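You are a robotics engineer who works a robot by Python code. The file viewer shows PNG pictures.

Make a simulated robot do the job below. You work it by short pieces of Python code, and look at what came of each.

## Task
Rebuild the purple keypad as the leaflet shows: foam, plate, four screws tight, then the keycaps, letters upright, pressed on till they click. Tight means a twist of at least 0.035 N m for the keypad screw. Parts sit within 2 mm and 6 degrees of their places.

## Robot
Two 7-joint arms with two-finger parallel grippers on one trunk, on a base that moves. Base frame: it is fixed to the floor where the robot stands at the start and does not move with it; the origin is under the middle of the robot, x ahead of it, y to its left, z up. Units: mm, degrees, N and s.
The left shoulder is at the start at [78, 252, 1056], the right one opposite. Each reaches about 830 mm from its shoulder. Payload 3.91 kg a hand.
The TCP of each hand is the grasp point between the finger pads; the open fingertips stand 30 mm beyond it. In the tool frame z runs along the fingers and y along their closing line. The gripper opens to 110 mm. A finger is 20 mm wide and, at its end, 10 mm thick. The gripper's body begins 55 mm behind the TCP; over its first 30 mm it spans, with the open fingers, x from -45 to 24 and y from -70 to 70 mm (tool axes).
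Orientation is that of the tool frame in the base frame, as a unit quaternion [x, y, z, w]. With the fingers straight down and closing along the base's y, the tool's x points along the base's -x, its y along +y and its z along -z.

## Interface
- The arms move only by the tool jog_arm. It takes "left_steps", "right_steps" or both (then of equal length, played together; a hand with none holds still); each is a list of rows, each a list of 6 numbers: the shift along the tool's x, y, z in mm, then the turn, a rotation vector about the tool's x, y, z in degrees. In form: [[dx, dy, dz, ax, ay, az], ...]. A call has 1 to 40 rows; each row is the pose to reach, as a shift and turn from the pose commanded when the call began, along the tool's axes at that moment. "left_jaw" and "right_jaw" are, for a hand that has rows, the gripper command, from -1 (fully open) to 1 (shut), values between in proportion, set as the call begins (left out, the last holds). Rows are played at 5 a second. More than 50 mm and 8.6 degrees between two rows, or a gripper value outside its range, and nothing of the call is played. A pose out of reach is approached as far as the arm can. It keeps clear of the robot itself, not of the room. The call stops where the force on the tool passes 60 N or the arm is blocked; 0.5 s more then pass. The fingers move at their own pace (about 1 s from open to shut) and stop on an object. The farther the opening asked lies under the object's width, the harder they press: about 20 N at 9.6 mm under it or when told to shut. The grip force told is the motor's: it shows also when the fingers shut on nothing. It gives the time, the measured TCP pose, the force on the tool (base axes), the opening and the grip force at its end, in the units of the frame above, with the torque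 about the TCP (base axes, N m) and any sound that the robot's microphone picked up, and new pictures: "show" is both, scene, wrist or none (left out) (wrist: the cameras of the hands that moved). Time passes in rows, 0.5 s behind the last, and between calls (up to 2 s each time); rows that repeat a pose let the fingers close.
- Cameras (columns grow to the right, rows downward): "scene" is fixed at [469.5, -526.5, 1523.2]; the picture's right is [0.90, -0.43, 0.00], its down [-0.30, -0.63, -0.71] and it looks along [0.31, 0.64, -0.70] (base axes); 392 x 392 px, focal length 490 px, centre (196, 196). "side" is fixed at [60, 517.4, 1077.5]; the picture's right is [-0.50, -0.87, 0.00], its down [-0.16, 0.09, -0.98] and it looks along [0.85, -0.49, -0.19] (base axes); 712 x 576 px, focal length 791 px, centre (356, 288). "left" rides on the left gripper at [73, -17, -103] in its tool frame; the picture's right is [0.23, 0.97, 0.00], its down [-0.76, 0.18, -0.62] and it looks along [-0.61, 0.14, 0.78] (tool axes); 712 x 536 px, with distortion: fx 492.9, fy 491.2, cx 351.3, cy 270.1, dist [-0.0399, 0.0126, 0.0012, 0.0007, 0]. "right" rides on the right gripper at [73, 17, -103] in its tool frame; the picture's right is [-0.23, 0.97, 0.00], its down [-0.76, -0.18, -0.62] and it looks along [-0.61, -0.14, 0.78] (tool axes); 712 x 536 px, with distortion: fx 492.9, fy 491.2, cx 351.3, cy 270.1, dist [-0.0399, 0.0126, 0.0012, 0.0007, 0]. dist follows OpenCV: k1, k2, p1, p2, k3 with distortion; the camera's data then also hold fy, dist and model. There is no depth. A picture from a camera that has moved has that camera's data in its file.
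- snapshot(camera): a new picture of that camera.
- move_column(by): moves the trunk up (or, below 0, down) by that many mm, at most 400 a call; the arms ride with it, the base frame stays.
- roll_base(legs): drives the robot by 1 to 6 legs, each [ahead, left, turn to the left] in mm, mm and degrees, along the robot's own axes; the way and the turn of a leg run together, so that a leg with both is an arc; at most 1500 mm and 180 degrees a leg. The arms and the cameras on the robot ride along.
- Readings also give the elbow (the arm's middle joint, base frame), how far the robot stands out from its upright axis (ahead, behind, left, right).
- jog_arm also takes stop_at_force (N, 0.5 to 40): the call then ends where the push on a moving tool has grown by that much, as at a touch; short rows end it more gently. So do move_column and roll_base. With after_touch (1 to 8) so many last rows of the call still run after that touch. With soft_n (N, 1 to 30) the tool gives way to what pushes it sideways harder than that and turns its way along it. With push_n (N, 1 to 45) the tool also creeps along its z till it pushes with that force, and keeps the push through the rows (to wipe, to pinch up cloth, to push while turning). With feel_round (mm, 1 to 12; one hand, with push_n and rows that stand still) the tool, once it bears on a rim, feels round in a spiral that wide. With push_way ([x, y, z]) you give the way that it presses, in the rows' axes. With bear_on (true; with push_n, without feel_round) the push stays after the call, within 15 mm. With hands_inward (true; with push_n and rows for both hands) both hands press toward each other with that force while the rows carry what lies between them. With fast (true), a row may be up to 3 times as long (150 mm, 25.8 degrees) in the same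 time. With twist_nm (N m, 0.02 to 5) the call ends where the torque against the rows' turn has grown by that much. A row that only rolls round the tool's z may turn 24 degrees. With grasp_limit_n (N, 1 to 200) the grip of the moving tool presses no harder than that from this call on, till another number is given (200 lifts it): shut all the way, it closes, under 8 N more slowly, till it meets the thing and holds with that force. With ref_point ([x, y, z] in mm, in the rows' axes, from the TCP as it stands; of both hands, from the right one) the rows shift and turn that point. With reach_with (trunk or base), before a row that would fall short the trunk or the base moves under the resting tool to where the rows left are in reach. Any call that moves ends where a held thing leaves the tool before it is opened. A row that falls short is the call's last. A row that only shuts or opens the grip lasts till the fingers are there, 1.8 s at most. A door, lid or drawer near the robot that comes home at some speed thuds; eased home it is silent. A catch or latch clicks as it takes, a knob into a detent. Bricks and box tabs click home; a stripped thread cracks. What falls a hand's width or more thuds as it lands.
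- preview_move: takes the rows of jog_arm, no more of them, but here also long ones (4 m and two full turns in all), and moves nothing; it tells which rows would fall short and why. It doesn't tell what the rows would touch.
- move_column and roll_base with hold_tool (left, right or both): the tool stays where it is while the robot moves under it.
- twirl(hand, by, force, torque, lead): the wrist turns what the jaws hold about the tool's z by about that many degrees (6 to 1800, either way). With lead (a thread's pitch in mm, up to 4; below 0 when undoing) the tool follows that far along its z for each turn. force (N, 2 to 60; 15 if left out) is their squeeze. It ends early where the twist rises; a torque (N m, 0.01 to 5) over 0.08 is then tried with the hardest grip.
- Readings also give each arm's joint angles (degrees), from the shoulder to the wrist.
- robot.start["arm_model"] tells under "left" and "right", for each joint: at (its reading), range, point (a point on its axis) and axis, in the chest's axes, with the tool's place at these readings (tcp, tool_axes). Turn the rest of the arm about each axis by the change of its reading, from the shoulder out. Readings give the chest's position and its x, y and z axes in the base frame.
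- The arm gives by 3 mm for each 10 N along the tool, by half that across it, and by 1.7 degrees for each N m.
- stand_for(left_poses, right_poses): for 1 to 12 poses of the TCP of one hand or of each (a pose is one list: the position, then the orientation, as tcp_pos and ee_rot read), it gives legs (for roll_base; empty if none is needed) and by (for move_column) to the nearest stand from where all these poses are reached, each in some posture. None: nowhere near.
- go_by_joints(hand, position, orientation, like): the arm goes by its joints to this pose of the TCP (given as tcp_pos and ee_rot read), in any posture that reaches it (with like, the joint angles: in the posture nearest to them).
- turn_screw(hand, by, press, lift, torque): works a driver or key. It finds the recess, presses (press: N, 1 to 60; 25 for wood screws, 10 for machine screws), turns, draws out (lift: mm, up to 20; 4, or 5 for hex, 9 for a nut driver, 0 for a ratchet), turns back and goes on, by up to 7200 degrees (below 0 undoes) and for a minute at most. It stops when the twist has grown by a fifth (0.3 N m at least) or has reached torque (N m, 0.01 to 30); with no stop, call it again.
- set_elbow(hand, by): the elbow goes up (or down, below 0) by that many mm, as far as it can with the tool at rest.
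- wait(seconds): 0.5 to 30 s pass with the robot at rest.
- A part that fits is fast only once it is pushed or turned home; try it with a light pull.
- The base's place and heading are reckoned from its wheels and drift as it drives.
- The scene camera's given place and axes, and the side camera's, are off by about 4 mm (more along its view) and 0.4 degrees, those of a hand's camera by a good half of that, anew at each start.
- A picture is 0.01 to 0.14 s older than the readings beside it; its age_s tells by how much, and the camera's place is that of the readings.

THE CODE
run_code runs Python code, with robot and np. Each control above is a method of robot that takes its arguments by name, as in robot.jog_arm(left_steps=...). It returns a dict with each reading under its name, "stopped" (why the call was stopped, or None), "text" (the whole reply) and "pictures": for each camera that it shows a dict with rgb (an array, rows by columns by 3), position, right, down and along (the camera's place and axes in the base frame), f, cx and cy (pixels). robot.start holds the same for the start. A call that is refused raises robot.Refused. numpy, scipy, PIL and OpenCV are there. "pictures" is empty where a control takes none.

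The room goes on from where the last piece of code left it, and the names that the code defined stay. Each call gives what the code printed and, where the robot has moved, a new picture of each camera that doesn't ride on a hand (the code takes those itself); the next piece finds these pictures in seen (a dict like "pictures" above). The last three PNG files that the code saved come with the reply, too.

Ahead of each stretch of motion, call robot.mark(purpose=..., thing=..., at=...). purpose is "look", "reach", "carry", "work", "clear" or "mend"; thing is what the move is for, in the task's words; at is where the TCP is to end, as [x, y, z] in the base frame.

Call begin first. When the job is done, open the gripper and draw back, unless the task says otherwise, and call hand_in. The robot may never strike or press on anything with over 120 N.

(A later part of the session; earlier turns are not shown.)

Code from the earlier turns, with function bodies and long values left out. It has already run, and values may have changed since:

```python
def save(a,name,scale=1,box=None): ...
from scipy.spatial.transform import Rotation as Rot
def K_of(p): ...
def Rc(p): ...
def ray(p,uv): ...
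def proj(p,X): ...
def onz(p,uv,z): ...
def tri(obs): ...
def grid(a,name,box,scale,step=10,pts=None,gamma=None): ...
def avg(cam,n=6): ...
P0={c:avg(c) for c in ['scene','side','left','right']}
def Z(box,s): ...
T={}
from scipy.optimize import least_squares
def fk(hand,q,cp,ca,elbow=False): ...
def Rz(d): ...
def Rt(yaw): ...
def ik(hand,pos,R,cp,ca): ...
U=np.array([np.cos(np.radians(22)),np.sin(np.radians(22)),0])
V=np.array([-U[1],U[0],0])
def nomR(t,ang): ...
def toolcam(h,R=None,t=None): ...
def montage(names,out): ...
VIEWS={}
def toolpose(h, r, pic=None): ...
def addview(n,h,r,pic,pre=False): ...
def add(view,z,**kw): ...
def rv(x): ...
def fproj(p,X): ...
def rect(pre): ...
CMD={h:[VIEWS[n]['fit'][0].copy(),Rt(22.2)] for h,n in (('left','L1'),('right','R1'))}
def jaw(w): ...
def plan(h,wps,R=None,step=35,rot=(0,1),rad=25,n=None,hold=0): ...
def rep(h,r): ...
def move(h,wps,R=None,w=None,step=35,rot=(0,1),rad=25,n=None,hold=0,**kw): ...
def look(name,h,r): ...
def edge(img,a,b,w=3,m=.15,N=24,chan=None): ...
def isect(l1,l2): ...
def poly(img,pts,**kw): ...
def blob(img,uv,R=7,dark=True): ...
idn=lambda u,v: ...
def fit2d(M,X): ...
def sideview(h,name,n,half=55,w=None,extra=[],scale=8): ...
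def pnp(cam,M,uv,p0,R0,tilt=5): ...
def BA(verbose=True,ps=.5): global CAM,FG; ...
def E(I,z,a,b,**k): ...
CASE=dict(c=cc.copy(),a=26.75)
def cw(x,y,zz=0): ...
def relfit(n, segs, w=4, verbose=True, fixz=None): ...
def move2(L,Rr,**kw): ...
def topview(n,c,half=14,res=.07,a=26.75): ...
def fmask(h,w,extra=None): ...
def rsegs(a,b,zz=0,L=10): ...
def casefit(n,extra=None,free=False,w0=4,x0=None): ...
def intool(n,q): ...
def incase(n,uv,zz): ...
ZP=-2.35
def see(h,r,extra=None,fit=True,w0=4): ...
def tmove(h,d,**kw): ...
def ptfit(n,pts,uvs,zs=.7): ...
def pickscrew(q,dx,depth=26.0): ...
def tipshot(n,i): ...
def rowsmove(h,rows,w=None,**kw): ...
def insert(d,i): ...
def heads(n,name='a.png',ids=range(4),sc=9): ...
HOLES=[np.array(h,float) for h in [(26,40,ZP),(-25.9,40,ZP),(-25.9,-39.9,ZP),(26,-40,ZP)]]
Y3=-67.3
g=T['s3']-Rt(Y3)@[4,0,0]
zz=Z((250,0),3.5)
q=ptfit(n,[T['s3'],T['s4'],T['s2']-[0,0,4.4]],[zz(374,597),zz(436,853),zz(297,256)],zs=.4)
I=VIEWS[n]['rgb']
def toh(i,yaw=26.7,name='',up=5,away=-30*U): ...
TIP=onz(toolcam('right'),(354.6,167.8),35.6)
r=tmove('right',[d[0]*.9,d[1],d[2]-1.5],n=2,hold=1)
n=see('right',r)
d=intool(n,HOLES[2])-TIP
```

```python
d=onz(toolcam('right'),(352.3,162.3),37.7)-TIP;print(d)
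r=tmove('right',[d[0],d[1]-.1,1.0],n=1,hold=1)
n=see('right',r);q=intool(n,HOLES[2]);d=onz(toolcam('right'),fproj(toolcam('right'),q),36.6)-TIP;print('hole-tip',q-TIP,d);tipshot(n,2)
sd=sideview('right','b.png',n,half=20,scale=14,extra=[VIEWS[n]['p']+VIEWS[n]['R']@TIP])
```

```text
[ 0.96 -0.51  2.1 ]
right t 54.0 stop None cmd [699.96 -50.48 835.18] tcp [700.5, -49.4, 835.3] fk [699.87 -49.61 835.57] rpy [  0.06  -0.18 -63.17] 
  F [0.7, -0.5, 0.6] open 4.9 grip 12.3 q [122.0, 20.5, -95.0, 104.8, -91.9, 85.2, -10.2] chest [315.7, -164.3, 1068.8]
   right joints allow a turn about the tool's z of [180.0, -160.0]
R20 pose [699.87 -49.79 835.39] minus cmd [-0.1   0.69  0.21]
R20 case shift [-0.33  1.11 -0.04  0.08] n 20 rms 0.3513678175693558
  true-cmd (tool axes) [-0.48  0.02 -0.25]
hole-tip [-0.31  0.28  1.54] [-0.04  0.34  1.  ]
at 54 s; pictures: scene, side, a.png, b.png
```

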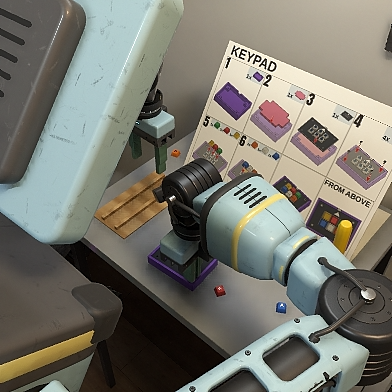

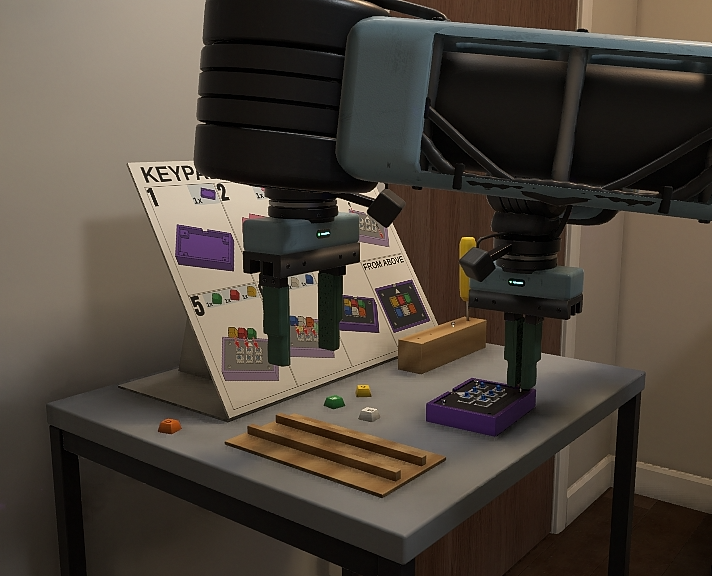

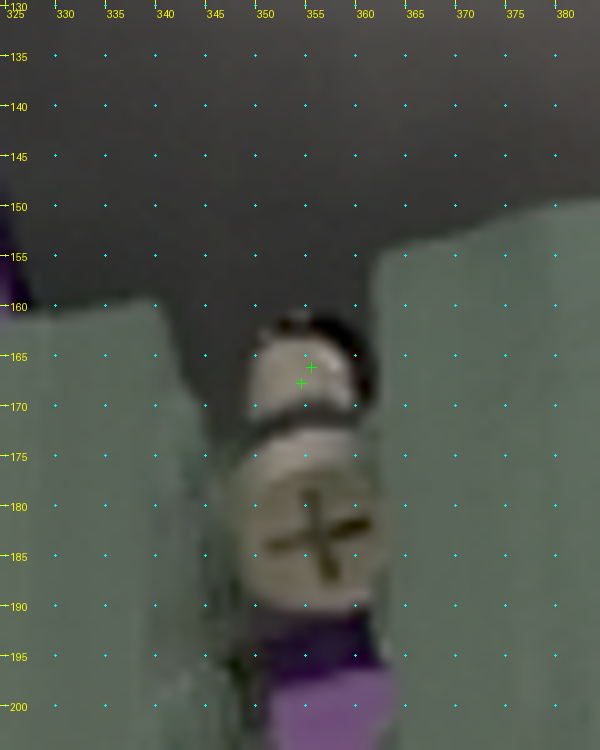

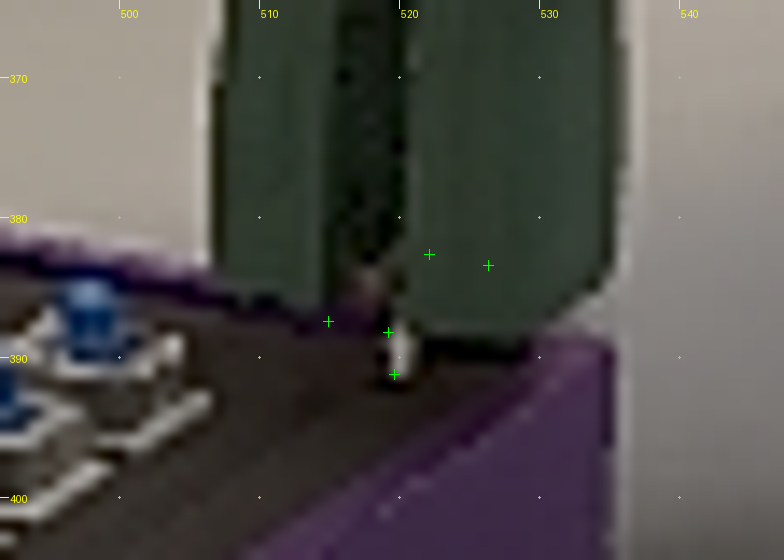

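```python
r=insert([-.2,.2],2)
n=see('right',r);d=intool(n,HOLES[2])-TIP;print('hole-tip',d);tipshot(n,2)
```

```text
right t 55.0 stop None cmd [700.23 -50.57 830.79] tcp [698.7, -50.7, 832.2] fk [699.21 -49.81 831.72] rpy [  0.16   0.01 -63.15] 
  F [0.7, 0.8, -0.1] open 4.9 grip 11.9 q [121.6, 20.6, -95.2, 105.0, -92.4, 84.8, -10.1] chest [315.8, -164.2, 1068.8]
   right joints allow a turn about the tool's z of [180.0, -160.0]
R21 pose [698.89 -50.39 832.02] minus cmd [-1.34  0.18  1.23]
R21 case shift [-0.72  0.61  0.37  0.18] n 19 rms 0.3330319776116118
  true-cmd (tool axes) [-0.1  -0.75 -0.85]
hole-tip [-0.65  0.88 -2.24]
at 55 s; pictures: scene, side, a.png
```

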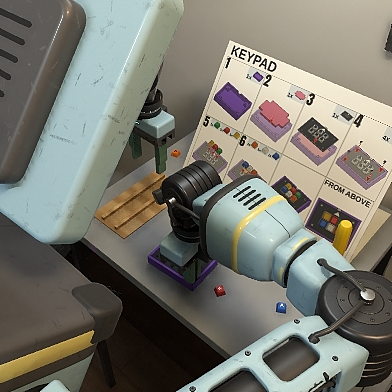

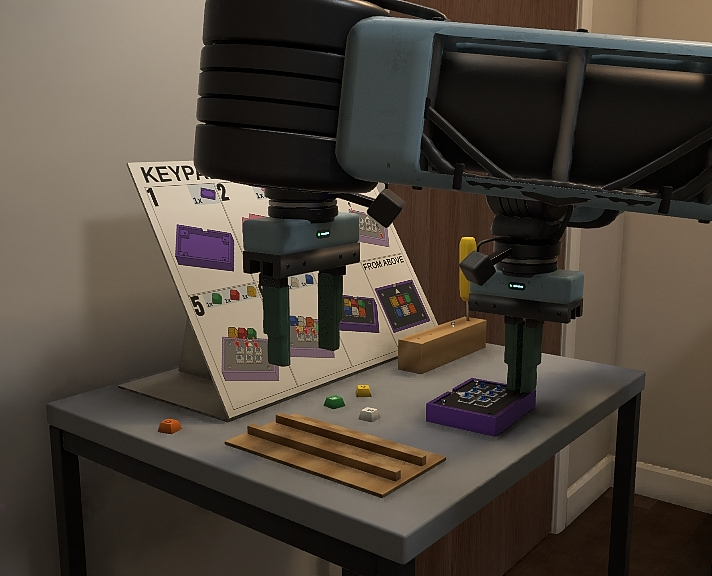

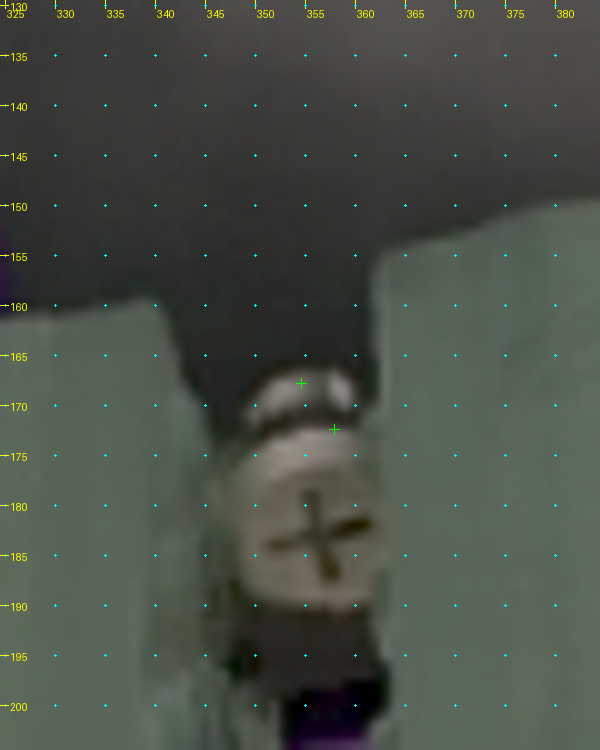

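```python
robot.mark(purpose='clear',thing='screw 3',at=list(CMD['right'][0]+[0,0,30]))
r=rowsmove('right',[[0,0,.3]],w=13)
n=see('right',r);print(intool(n,HOLES[2]));heads(n)
def plan(h,wps,R=None,step=35,rot=(0,1),rad=25,n=None,hold=0):
    p0,R0=CMD[h]; R=R0 if R is None else R
    if np.isscalar(R): w=np.array([0,0,float(R)]);R=R0@rv(w)
    else: w=Rot.from_matrix(R0.T@R).as_rotvec(degrees=True)
    W=[p0]+[np.array(q,float) for q in wps]; pts=[W[0]]
    for i in range(1,len(W)-1):
        a,b,c=W[i-1:i+2];la,lc=np.linalg.norm(a-b),np.linalg.norm(c-b)
        A=b+(a-b)/la*min(rad,la/2);C=b+(c-b)/lc*min(rad,lc/2)
        pts+=[(1-t)**2*A+2*t*(1-t)*b+t*t*C for t in np.linspace(0,1,12)]
    pts.append(W[-1]);pts=np.array(pts);s=np.r_[0,np.cumsum(np.linalg.norm(np.diff(pts,axis=0),axis=1)+1e-9)]
    def ease(t): return .45*t+.55*t*t*(3-2*t)
    if n is None: n=int(max(1,np.ceil(s[-1]*1.28/step),np.ceil(np.linalg.norm(w)/(rot[1]-rot[0])/8.3)))
    rows=[]
    for t in np.arange(1,n+1)/n:
        p=np.array([np.interp(ease(t)*s[-1],s,pts[:,k]) for k in range(3)])
        rows.append([float(v) for v in np.r_[R0.T@(p-p0),w*np.clip((t-rot[0])/(rot[1]-rot[0]),0,1)]])
    return rows+[rows[-1]]*hold,W[-1],R
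g=T['s4']-Rt(116.4)@[5,0,0]
WP=[CMD['right'][0]+[0,0,40],g+[0,0,52]+25*V-15*U,g+[0,0,34]]
rows,_,R=plan('right',WP,180.7,step=40,rad=20,rot=(.06,.8),hold=2)
for q in rows:
    p=CMD['right'][0]+CMD['right'][1]@q[:3];Rr=CMD['right'][1]@rv(q[3:]);hd=Rr.T@(T['drv_top']-p)
    print(p,round(q[5]),hd,round(np.hypot(max(hd[0]-24,-45-hd[0],0),max(abs(hd[1])-70,0))-10.5,1))
```

```text
right t 55.6 stop None cmd [700.23 -50.57 830.49] tcp [699.6, -52.4, 830.9] fk [699.   -50.35 830.57] rpy [  0.14  -0.04 -62.64] 
  F [-0.2, 0.2, 0.3] open 13.1 grip 0.0 q [121.5, 20.6, -95.3, 105.0, -92.5, 84.8, -10.6] chest [315.6, -164.3, 1068.8]
   right joints allow a turn about the tool's z of [180.0, -160.0]
R22 pose [698.87 -51.05 830.63] minus cmd [-1.36 -0.48  0.13]
R22 case shift [-0.65  0.22 -0.52  0.26] n 18 rms 0.3407723411218271
  true-cmd (tool axes) [-0.3  -0.95 -0.65]
[ 2.95  0.69 32.86]
head 2
head 3
[700.23 -50.57 834.85] 0 [-192.77  161.71 -101.35] 163.4
[700.23 -50.57 840.09] 2 [-188.1   167.12  -96.11] 162.4
[700.23 -50.57 846.15] 10 [-162.54  192.07  -90.05] 159.0
[700.34 -50.59 852.97] 18 [-133.67  213.04  -83.23] 157.8
[701.83 -50.92 860.3 ] 26 [-101.81  228.33  -75.9 ] 157.7
[706.44 -51.93 866.83] 34 [-68.02 235.75 -69.37] 156.8
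[714.13 -53.62 870.38] 42 [-34.34 235.14 -65.82] 154.6
[723.1  -55.59 871.17] 50 [ -2.46 228.63 -65.03] 148.1
[732.54 -57.67 871.44] 59 [ 26.77 217.54 -64.75] 137.1
[742.36 -59.82 871.73] 67 [ 52.7  202.62 -64.47] 125.2
[752.48 -62.05 872.03] 75 [ 74.85 184.67 -64.17] 114.9
[762.85 -64.33 872.33] 83 [ 92.92 164.52 -63.86] 106.5
[773.41 -66.65 872.64] 91 [106.79 143.   -63.55] 99.9
[784.1  -69.   872.95] 99 [116.51 120.94 -63.24] 95.1
[794.84 -71.36 873.27] 107 [122.26  99.1  -62.93] 92.0
[805.58 -73.72 873.58] 116 [124.38  78.15 -62.61] 90.2
[816.26 -76.06 873.9 ] 124 [123.31  58.66 -62.3 ] 88.8
[826.82 -78.38 874.21] 132 [119.58  41.06 -61.99] 85.1
[837.2  -80.66 874.51] 140 [113.74  25.66 -61.68] 79.2
[847.32 -82.89 874.81] 148 [106.41  12.61 -61.39] 71.9
[857.14 -85.04 875.1 ] 156 [ 98.15   1.95 -61.1 ] 63.7
[866.58 -87.12 875.37] 164 [ 89.51  -6.43 -60.82] 55.0
[875.56 -89.24 875.41] 173 [ 80.86 -12.84 -60.79] 46.4
[883.82 -91.85 874.46] 181 [ 72.22 -17.92 -61.73] 37.7
[891.1  -94.92 872.47] 181 [ 66.25 -12.77 -63.72] 31.7
[897.18 -98.27 869.62] 181 [ 60.54  -8.81 -66.58] 26.0
[ 902.05 -101.67  866.27] 181 [ 55.33  -5.96 -69.93] 20.8
[ 906.16 -104.78  863.08] 181 [ 50.72  -3.65 -73.11] 16.2
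[ 909.72 -107.46  860.33] 181 [ 46.73  -1.65 -75.87] 12.2
[ 912.68 -109.69  858.04] 181 [ 43.42   0.   -78.15] 8.9
[ 912.68 -109.69  858.04] 181 [ 43.42   0.   -78.15] 8.9
[ 912.68 -109.69  858.04] 181 [ 43.42   0.   -78.15] 8.9
at 56 s; pictures: scene, side, a.png
```

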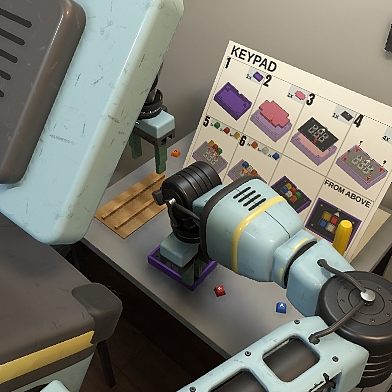

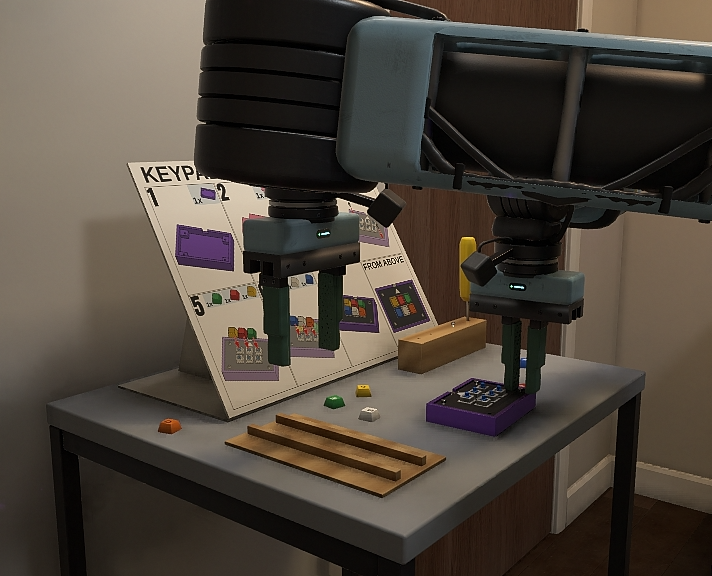

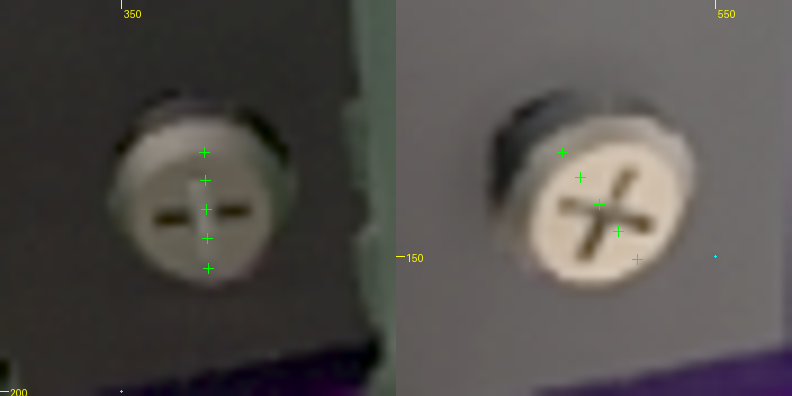

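```python
robot.mark(purpose='reach',thing='screw 4',at=list(g+[0,0,27]))
r=move('right',WP,180.7,step=40,rad=20,rot=(.06,.8),hold=2)
n=see('right',r,fit=False)
grid(VIEWS[n]['rgb'],'a.png',(200,0,520,300),3.5,pts=proj(CAM[n],[T[k] for k in ('drv_hole','s4')]+[T[k]-[0,0,4.4] for k in ('s3','s2')]),gamma=.7)
sd=avg('side');grid(sd['rgb'],'b.png',(385,180,555,385),5,gamma=.7)
```

```text
right t 62.1 stop None cmd [ 912.68 -109.69  858.04] tcp [912.7, -109.0, 857.9] fk [ 913.2  -108.54  857.57] rpy [  0.12   0.03 116.6 ] 
  F [0.3, 0.1, 0.8] open 13.1 grip 0.0 q [124.5, 24.6, -95.3, 68.2, -86.6, 86.6, 129.0] chest [315.3, -164.7, 1067.5]
   left_mean force [0.07, -0.46, -0.03]
   right_mean force [-0.01, 0.13, -0.11]
   right joints allow a turn about the tool's z of [40.0, -300.0]
R23 pose [ 913.21 -108.73  857.36] minus cmd [ 0.54  0.96 -0.68]
at 62 s; pictures: scene, side, a.png, b.png
```

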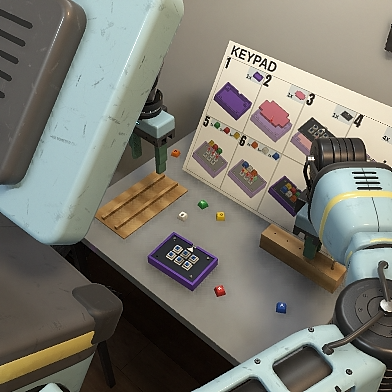

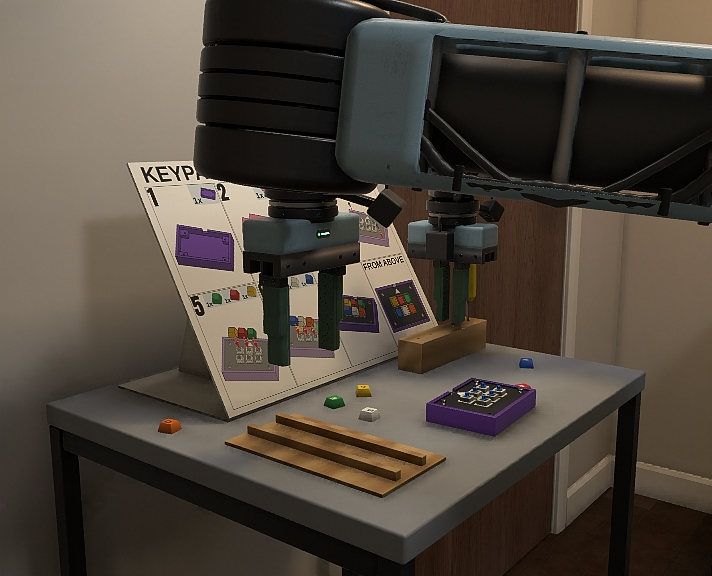

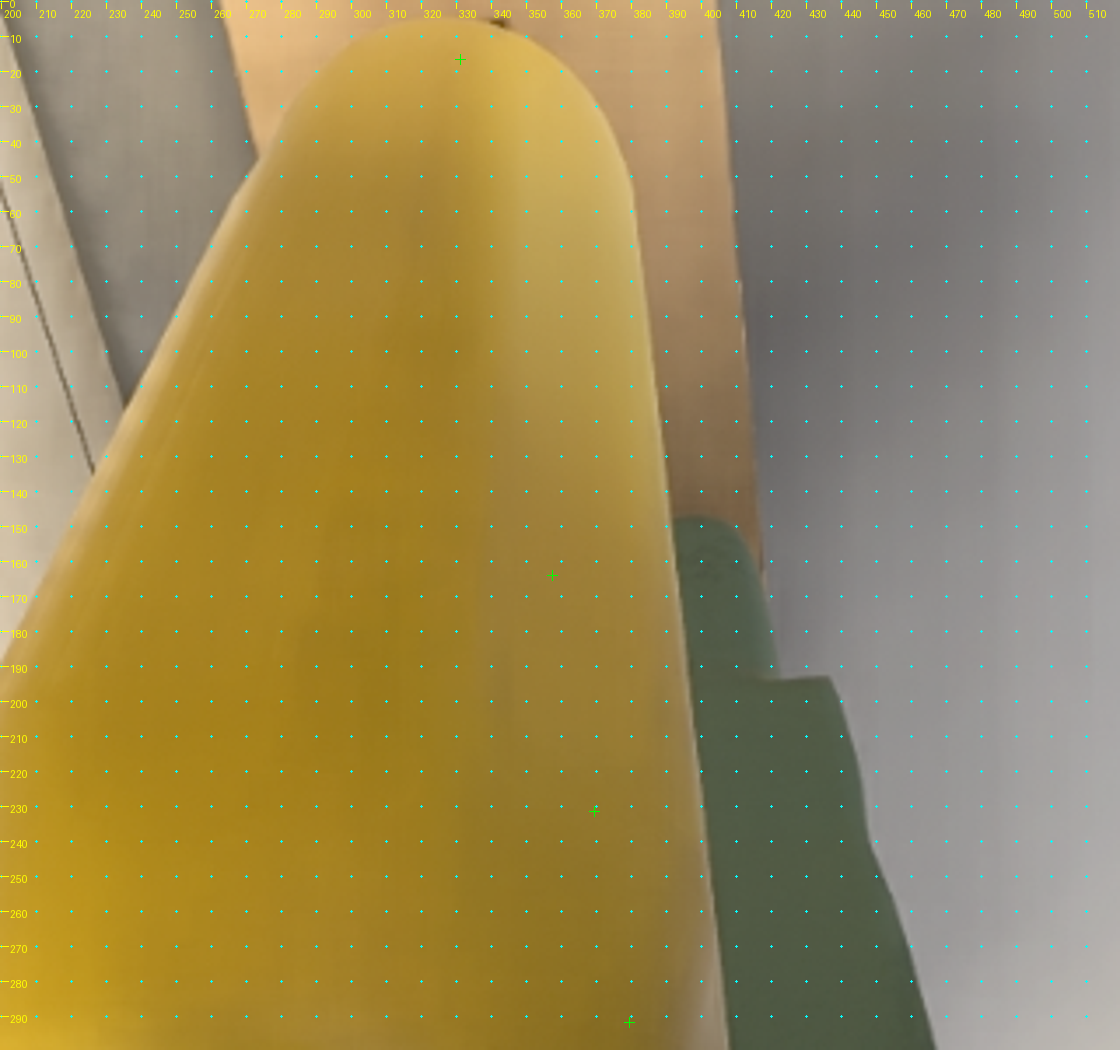

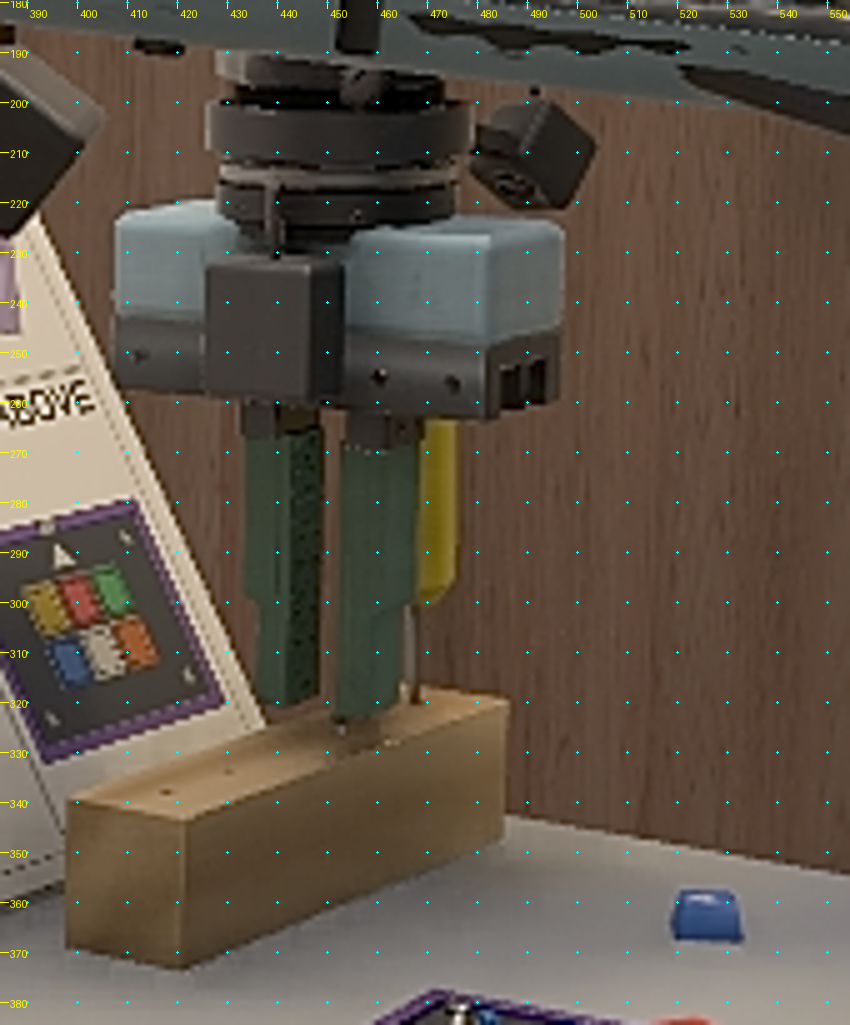

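```python
ub=Rz(22.7)[:,0]
zz=Z((250,0),3.5);I=VIEWS['R16']['rgb'];sh=np.array([-.27,.96,.97])
for a,b in [((10,80),(170,580)),((490,10),(570,520))]:
    L=E(I,zz,a,b,w=3);print('R16',[ub@(onz(CAM['R16'],L[0]+t*L[1],819.65+sh[2])-sh-T['s4']) for t in(-60,60)])
zz=Z((200,0),3.5);I=VIEWS[n]['rgb']
for a,b in [((222,5),(258,150)),((717,10),(763,550))]:
    L=E(I,zz,a,b,w=3);print(n,[ub@(onz(CAM[n],L[0]+t*L[1],819.65)-T['s4']) for t in(-20,20)])
v=VIEWS[n];print(v['R'].T@(T['s4']-v['p']),v['R'].T@ub)
```

```text
R16 [np.float64(-17.750346199320735), np.float64(-17.701813053417855)]
R16 [np.float64(17.649099016864046), np.float64(17.77461633242791)]
R23 [np.float64(17.321869332420263), np.float64(17.37173782454325)]
R23 [np.float64(-18.38044549254469), np.float64(-18.383158224762685)]
[ 5.6   0.86 33.32] [ 0.07 -1.   -0.  ]
at 62 s; pictures: none, as the robot has not moved
```

```python
r=tmove('right',[.2,.9,7.0],n=2,hold=1)
n=see('right',r,fit=False);v=VIEWS[n];I=v['rgb']
def blkoff(n):
    out=[];vb=Rz(22.7)[:,1]
    for s,(a,b) in((17.85,(-40,-30)),(-17.85,(-38,-8))):
        L=edge(VIEWS[n]['rgb'],*[fproj(CAM[n],T['s4']+[0,0,-4.35]+(s-.5)*ub+t*vb) for t in(a,b)],w=5,m=0)
        out.append(ub@(onz(CAM[n],L[0],819.65)-T['s4']))
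    v=VIEWS[n];q=v['R'].T@(T['s4']+ub*np.mean(out)-v['p']);print(out,q);return q
q=blkoff(n)
grid(I,'a.png',(200,0,520,300),2.5,step=50,gamma=.7)
```

```text
right t 62.8 stop None cmd [ 911.96 -110.27  851.04] tcp [912.1, -110.9, 851.1] fk [ 911.34 -110.02  850.35] rpy [  0.17  -0.   116.61] 
  F [-0.5, 0.3, -0.6] open 13.1 grip 0.0 q [123.9, 25.0, -95.5, 69.0, -87.0, 86.0, 129.4] chest [315.4, -164.6, 1067.5]
   right joints allow a turn about the tool's z of [40.0, -300.0]
R24 pose [ 911.42 -110.66  850.87] minus cmd [-0.54 -0.39 -0.18]
[np.float64(17.41786216473709), np.float64(-19.220155948251517)] [ 4.64 -0.72 26.82]
at 63 s; pictures: scene, side, a.png
```

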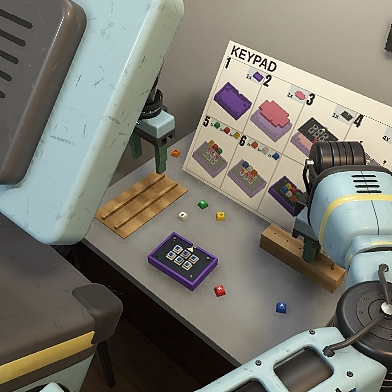

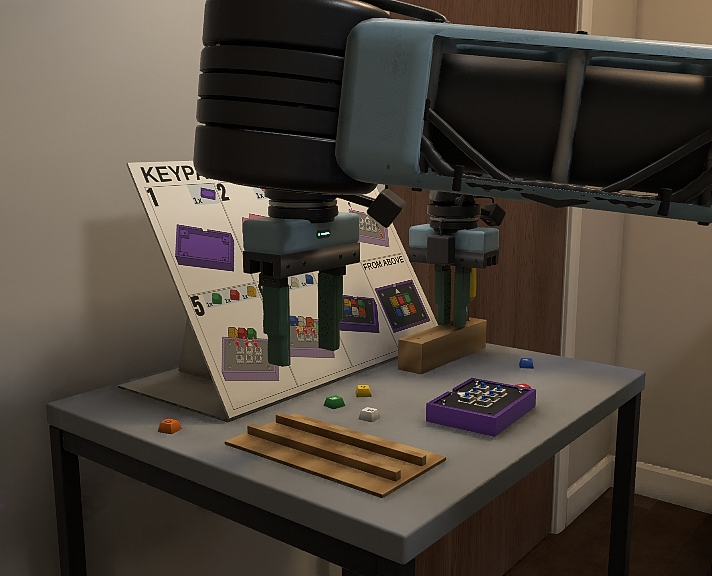

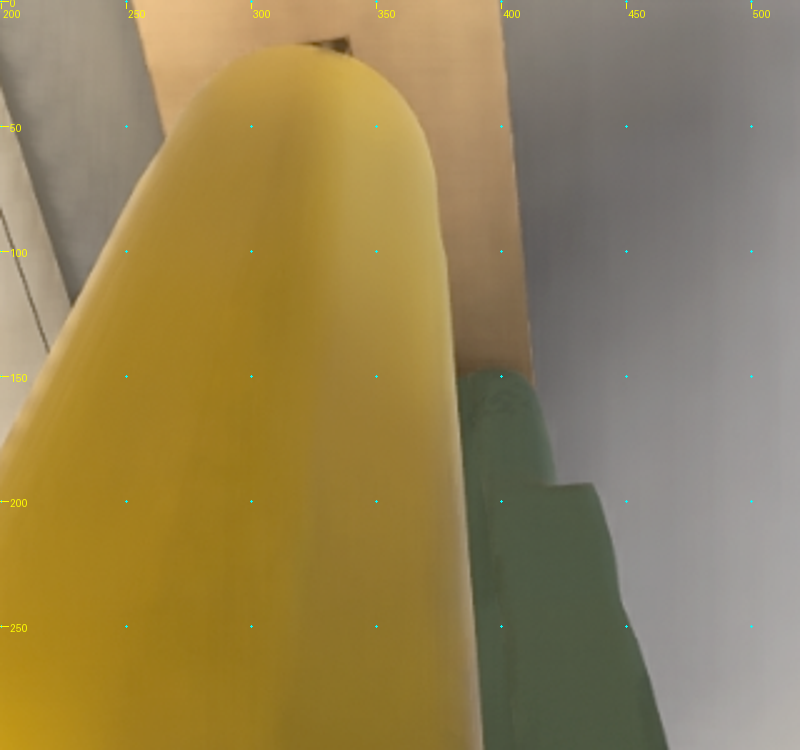

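```python
zz=Z((200,0),2.5);o=[]
for a,b in [((137,5),(162,125)),((500,10),(531,360))]:
    L=E(I,zz,a,b,w=3);o.append(ub@(onz(CAM[n],L[0],819.65)-T['s4']))
q=v['R'].T@(T['s4']+ub*np.mean(o)-v['p']);print(o,q)
r=rowsmove('right',[[0,float(np.clip(q[1]*.6,-.7,.7)),.4]],w=0,grasp_limit_n=12)
TIP=np.array([4.7,-.2,36.2]);CASE['c']=CASE['c']+[-.4,.4,0];CASE['a']=27.2
if 4<r['right_opening']<6.5: r,n=toh(1,yaw=128,name='screw 4',away=-20*U+25*V)
```

```text
[np.float64(16.195828045537304), np.float64(-19.234826344621034)] [ 4.6  -0.1  26.82]
right t 64.1 stop None cmd [ 912.02 -110.25  850.64] tcp [912.4, -110.8, 851.2] fk [ 911.97 -109.98  850.45] rpy [  0.1    0.02 116.48] 
  F [0.1, 0.9, 0.2] open 5.1 grip 11.6 q [123.9, 25.0, -95.5, 68.9, -87.0, 85.9, 129.4] chest [315.4, -164.6, 1067.5]
   right joints allow a turn about the tool's z of [40.0, -300.0]
right t 67.2 stop None cmd [659.07  26.63 839.49] tcp [660.1, 27.7, 839.9] fk [659.52  28.21 839.6 ] rpy [  0.02  -0.17 127.91] 
  F [-0.4, -0.4, -0.9] open 5.1 grip 12.2 q [123.8, 6.0, -95.8, 94.2, -89.1, 84.1, 162.4] chest [316.2, -164.0, 1066.9]
   left_mean force [-0.11, -0.14, -0.08]
   right_mean force [0.18, 0.03, -0.34]
   right joints allow a turn about the tool's z of [10.0, -330.0]
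R25 pose [659.09  27.93 839.51] minus cmd [0.02 1.3  0.02]
R25 case shift [-0.33  0.52 -0.37 -0.27] n 19 rms 0.25553384702841175
  true-cmd (tool axes) [-0.4  -0.75 -0.39]
hole-tip [0.44 0.53 5.37]
at 67 s; pictures: scene, side, a.png, b.png
```

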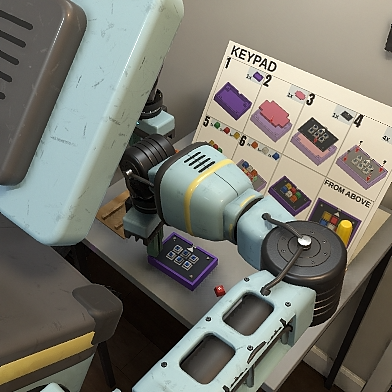

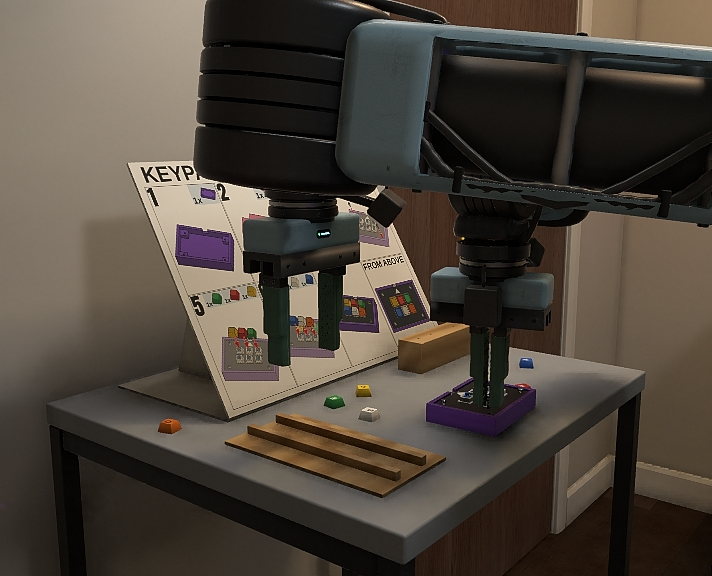

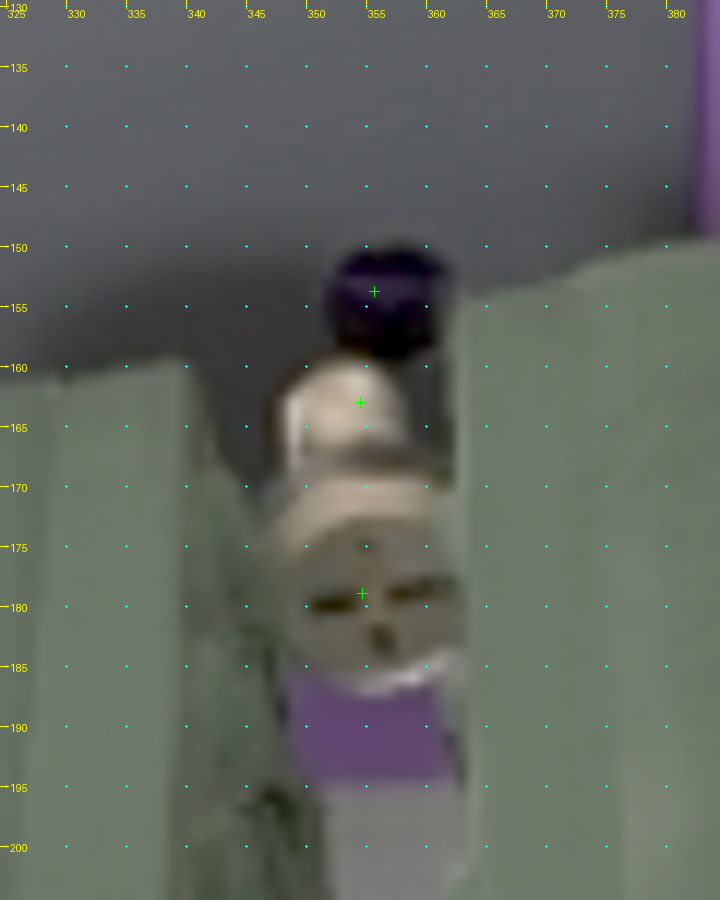

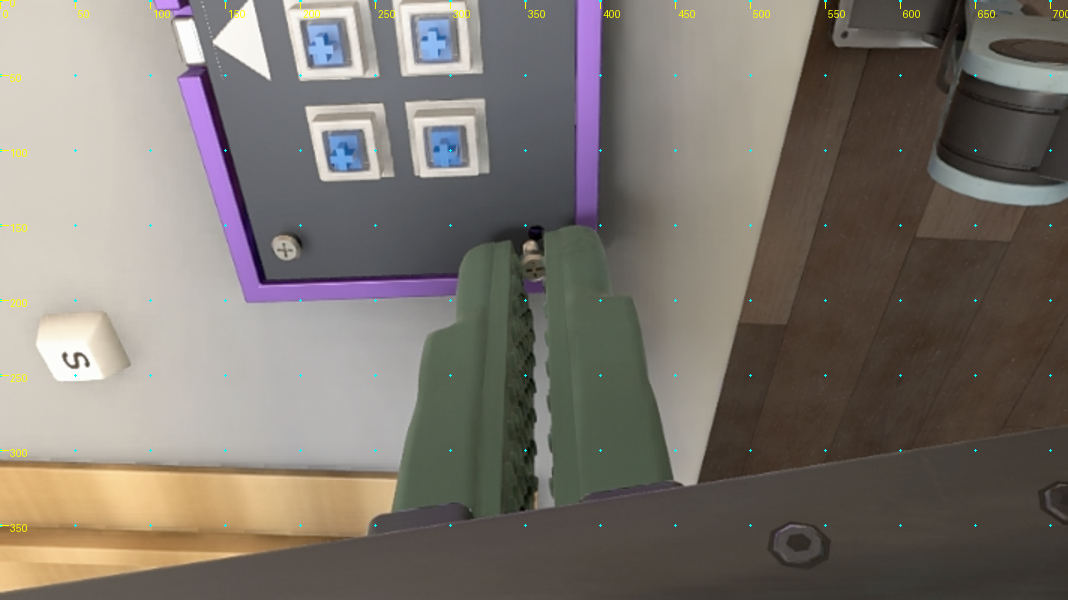

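```python
TIP=onz(toolcam('right'),(352.9,164.0),36.1)
HOLES[1]=incase(n,(356.9,154.8),ZP);print(HOLES[1],TIP)
d=intool(n,HOLES[1])-TIP;print(d)
r=tmove('right',[d[0]*.8,d[1]*.8,d[2]-1.3],n=2,hold=1)
n=see('right',r);d=intool(n,HOLES[1])-TIP;print('hole-tip',d);tipshot(n,1)
```

```text
[-26.25  40.37  -2.35] [ 4.55 -0.75 36.1 ]
[0.17 1.35 5.47]
right t 67.9 stop None cmd [658.3   25.85 835.32] tcp [659.5, 26.8, 835.4] fk [659.28  27.31 835.22] rpy [  0.02  -0.08 127.88] 
  F [0.9, 0.0, -0.2] open 5.1 grip 11.8 q [123.4, 6.1, -96.1, 94.4, -89.6, 83.8, 162.6] chest [316.2, -164.0, 1066.9]
   right joints allow a turn about the tool's z of [10.0, -330.0]
R26 pose [659.32  27.15 835.14] minus cmd [ 1.02  1.3  -0.18]
R26 case shift [ 0.42  0.58 -0.47 -0.23] n 19 rms 0.23927623696066477
  true-cmd (tool axes) [-0.2  -0.92 -0.3 ]
hole-tip [-0.23  0.47  1.22]
at 68 s; pictures: scene, side, a.png
```

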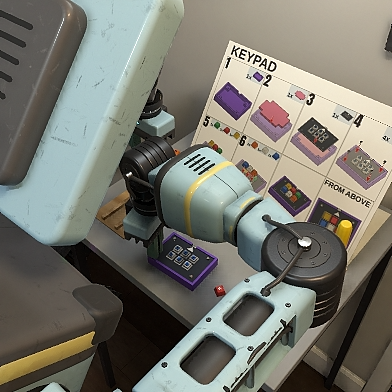

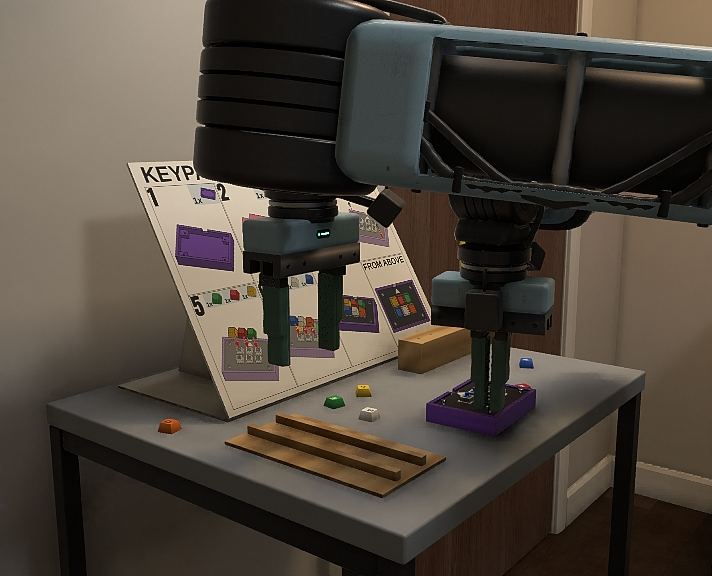

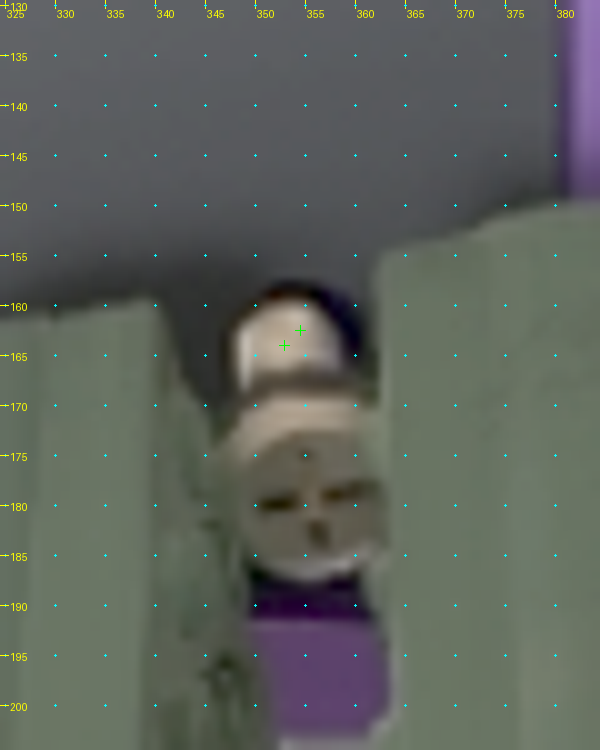

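```python
r=insert([-.2,.45],1)
n=see('right',r);d=intool(n,HOLES[1])-TIP;print('hole-tip',d);tipshot(n,1)
# driver's handle from its outline in earlier pictures
def outline_fit(items,p0,top=None):
    def f(x):
        o=[];a=np.array([x[2],x[3],1.]);a/=np.linalg.norm(a);c=p0+[x[0],x[1],0]
        for cam,uv,sg in items:
            oo,dd=ray(cam,uv);nn=np.cross(dd,a);nn/=np.linalg.norm(nn);o.append((abs(nn@(c-oo))-x[4])/sg)
        return np.array(o)
    s=least_squares(f,[0,0,0,0,10.5],x_scale=[1,1,.01,.01,1]);return s
it=[]
for nm,zz,segs in [('R23',Z((200,0),3.5),[((230,205),(5,655)),((637,220),(728,1030))]),('R24',Z((200,0),2.5),[((135,190),(5,435)),((440,220),(483,740))])]:
    for a,b in segs:
        L=E(VIEWS[nm]['rgb'],zz,a,b,w=3);c=dict(CAM[nm]);c['position']=c['position']+ub*(.5 if nm=='R23' else 1.5);it+=[(c,L[0]+t*L[1],.4) for t in(-45,45)]
zz=Z((385,225),7)
for a,b in [((520,140),(524,480)),((641,140),(639,480))]:
    L=E(P0['side']['rgb'],zz,a,b,w=2);it+=[(CAM['side'],L[0]+t*L[1],.4) for t in(-22,22)]
zz=Z((250,210),9)
for a,b in [((790,165),(725,390)),((920,180),(835,420))]:
    L=E(P0['scene']['rgb'],zz,a,b,w=1.5);it+=[(CAM['scene'],L[0]+t*L[1],.6) for t in(-12,12)]
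s=outline_fit(it,np.array([932,-149.5,900.]));print(s.x,s.x[2:4]*57.3,s.fun)
zz=Z((385,225),7)
for p in [(578,533),(578,500),(581,110),(581,88)]:
    o,dd=ray(CAM['side'],zz(*p));print(o+dd*(932-o[0])/dd[0])
```

```text
right t 69.0 stop None cmd [657.82  25.74 830.75] tcp [659.7, 25.7, 831.8] fk [658.88  26.98 831.5 ] rpy [ -0.01  -0.07 127.9 ] 
  F [-0.3, 0.2, -0.2] open 5.1 grip 11.6 q [123.1, 6.1, -96.4, 94.5, -90.0, 83.5, 162.7] chest [316.2, -164.0, 1066.9]
   right joints allow a turn about the tool's z of [10.0, -330.0]
R27 pose [658.76  26.44 831.16] minus cmd [0.94 0.71 0.41]
R27 case shift [-0.58  0.22  0.26  0.43] n 17 rms 0.21794605772622846
  true-cmd (tool axes) [ 0.55 -1.5  -0.16]
hole-tip [-0.58  1.13 -3.49]
[-0.05  0.22  0.01  0.03 11.25] [0.36 1.54] [-0.64 -1.12 -0.28 -0.37 -0.33 -0.87 -0.49 -0.7   0.96  0.49  0.87  0.73 -0.72  0.61  1.51  1.24]
[ 932.   -150.59  847.67]
[ 932.   -150.38  854.39]
[ 932.   -148.72  932.45]
[ 932.   -148.59  936.79]
at 69 s; pictures: scene, side, a.png
```

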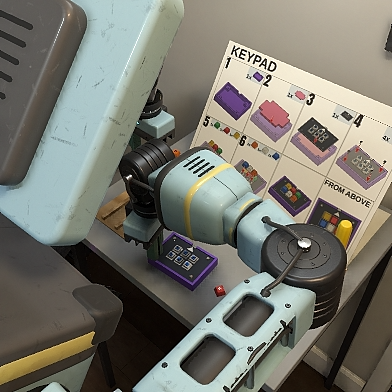

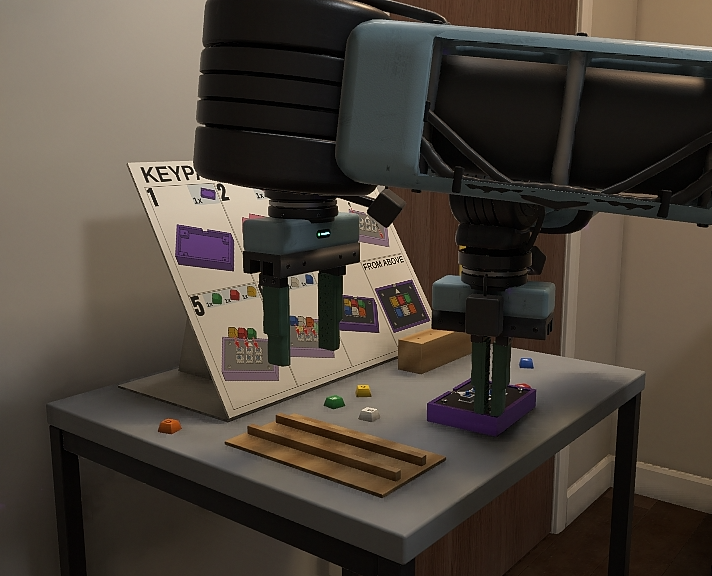

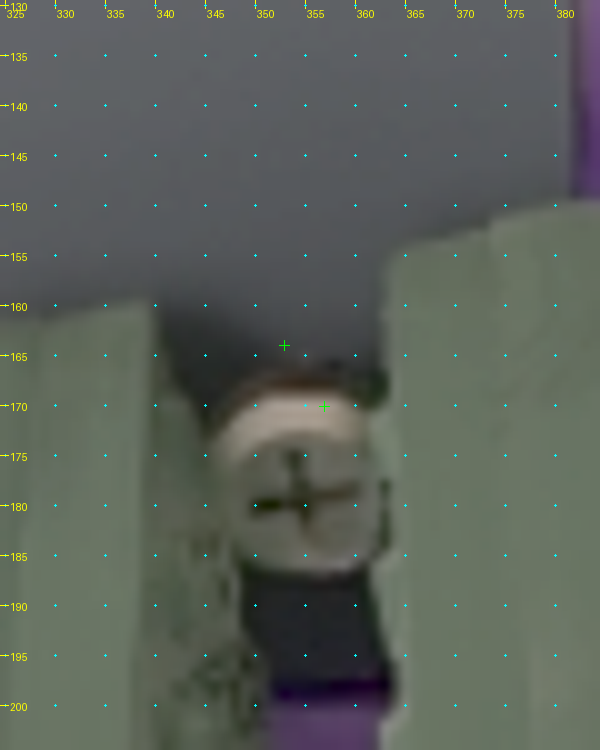

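```python
DA=np.array([s.x[2],s.x[3],1]);DA/=np.linalg.norm(DA);DP=np.array([932+s.x[0],-149.5+s.x[1],900.])
robot.mark(purpose='clear',thing='screw 4',at=list(CMD['right'][0]+[0,0,20]))
r=rowsmove('right',[[0,0,-.3]],w=13)
r=tmove('right',[0,0,-20],n=2)
n=see('right',r);heads(n)
print('heads',[incase(n,blob(VIEWS[n]['rgb'],fproj(toolcam('right'),intool(n,[sx*26,40,ZP+5])),6),ZP+5) for sx in(1,-1)])
```

```text
right t 69.6 stop None cmd [657.82  25.74 831.05] tcp [659.6, 25.7, 831.7] fk [658.88  26.98 831.5 ] rpy [ -0.01  -0.07 127.9 ] 
  F [-0.9, 0.4, 0.5] open 13.0 grip 0.0 q [123.1, 6.1, -96.4, 94.5, -90.0, 83.5, 162.7] chest [316.2, -164.0, 1066.9]
   right joints allow a turn about the tool's z of [10.0, -330.0]
right t 70.5 stop None cmd [657.82  25.74 851.05] tcp [657.9, 26.0, 851.2] fk [657.58  26.75 851.26] rpy [  0.05  -0.05 127.93] 
  F [-0.6, -0.7, 0.0] open 13.1 grip 0.1 q [124.7, 6.2, -94.8, 94.9, -88.2, 85.2, 162.8] chest [316.3, -164.0, 1066.9]
   right joints allow a turn about the tool's z of [10.0, -330.0]
R28 pose [657.43  26.4  851.44] minus cmd [-0.39  0.66  0.39]
R28 case shift [-0.88  0.19  0.23  0.42] n 19 rms 0.2713220819659804
  true-cmd (tool axes) [-0.07 -0.67 -0.16]
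head 0
head 1
heads [array([27.17, 41.12,  2.65]), array([-25.69,  41.85,   2.65])]
at 70 s; pictures: scene, side, a.png
```

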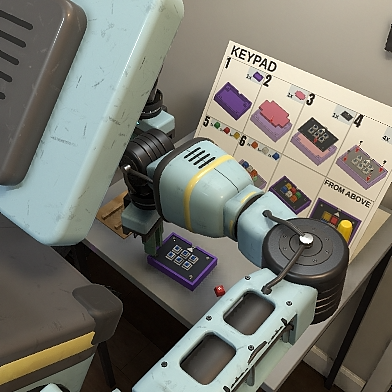

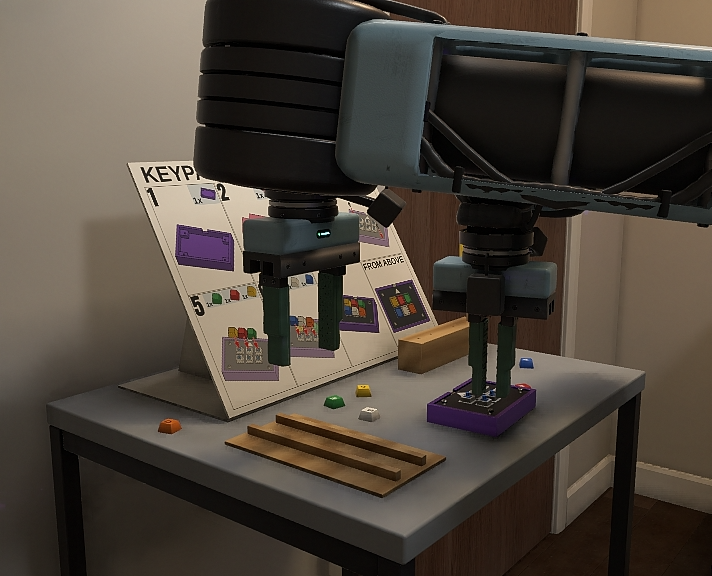

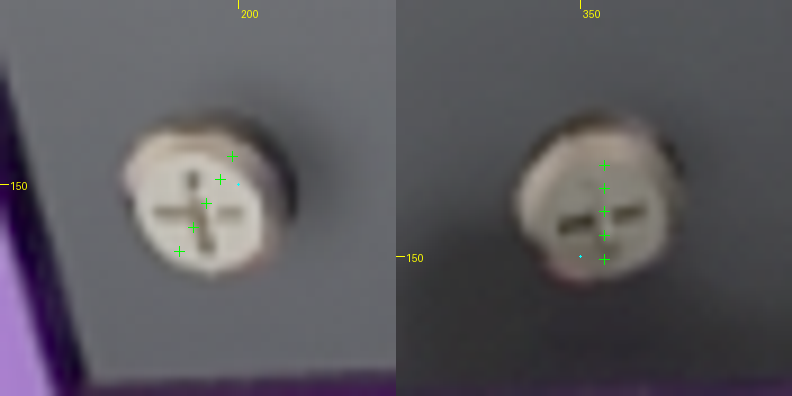

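```python
CASE['c']=CASE['c']+[-.5,0,0];CASE['a']=27.62
def Ralong(yaw,a):
    zt=-a;x=Rt(yaw)[:,0];x=x-zt*(x@zt);x/=np.linalg.norm(x);return np.array([x,np.cross(zt,x),zt]).T
RG=Ralong(160,DA);G=DP+DA*(888-900)
robot.mark(purpose='reach',thing='screwdriver',at=list(G))
r=move('right',[CMD['right'][0]+[40,-25,25],G-60*RG[:,0]+[0,0,6],G],RG,w=50,step=38,rad=40,rot=(0,.6),hold=2)
n=see('right',r,fit=False)
grid(VIEWS[n]['rgb'],'a.png',(180,60,540,380),3.5,step=20,pts=proj(toolcam('right'),[(0,0,t) for t in(-40,-20,0,20,40,68)]),gamma=.7)
sd=avg('side');grid(sd['rgb'],'b.png',(410,170,530,340),6,gamma=.7,pts=proj(CAM['side'],[VIEWS[n]['p']+VIEWS[n]['R']@[0,0,t] for t in(-40,0,40,68)]))
```

```text
right t 73.4 stop None cmd [ 931.87 -149.6   888.  ] tcp [931.0, -150.3, 888.2] fk [ 932.03 -150.5   888.24] rpy [  1.62  -0.02 159.67] 
  F [-0.6, -0.2, -0.3] open 50.0 grip 0.1 q [126.4, 28.8, -93.2, 68.1, -86.6, 91.6, 81.7] chest [316.3, -165.7, 1068.0]
   left_mean force [-0.08, -0.08, 0.2]
   right_mean force [0.24, -0.43, 0.12]
   right joints allow a turn about the tool's z of [90.0, -250.0]
R29 pose [ 931.51 -150.17  888.08] minus cmd [-0.36 -0.57  0.07]
at 73 s; pictures: scene, side, a.png, b.png
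```

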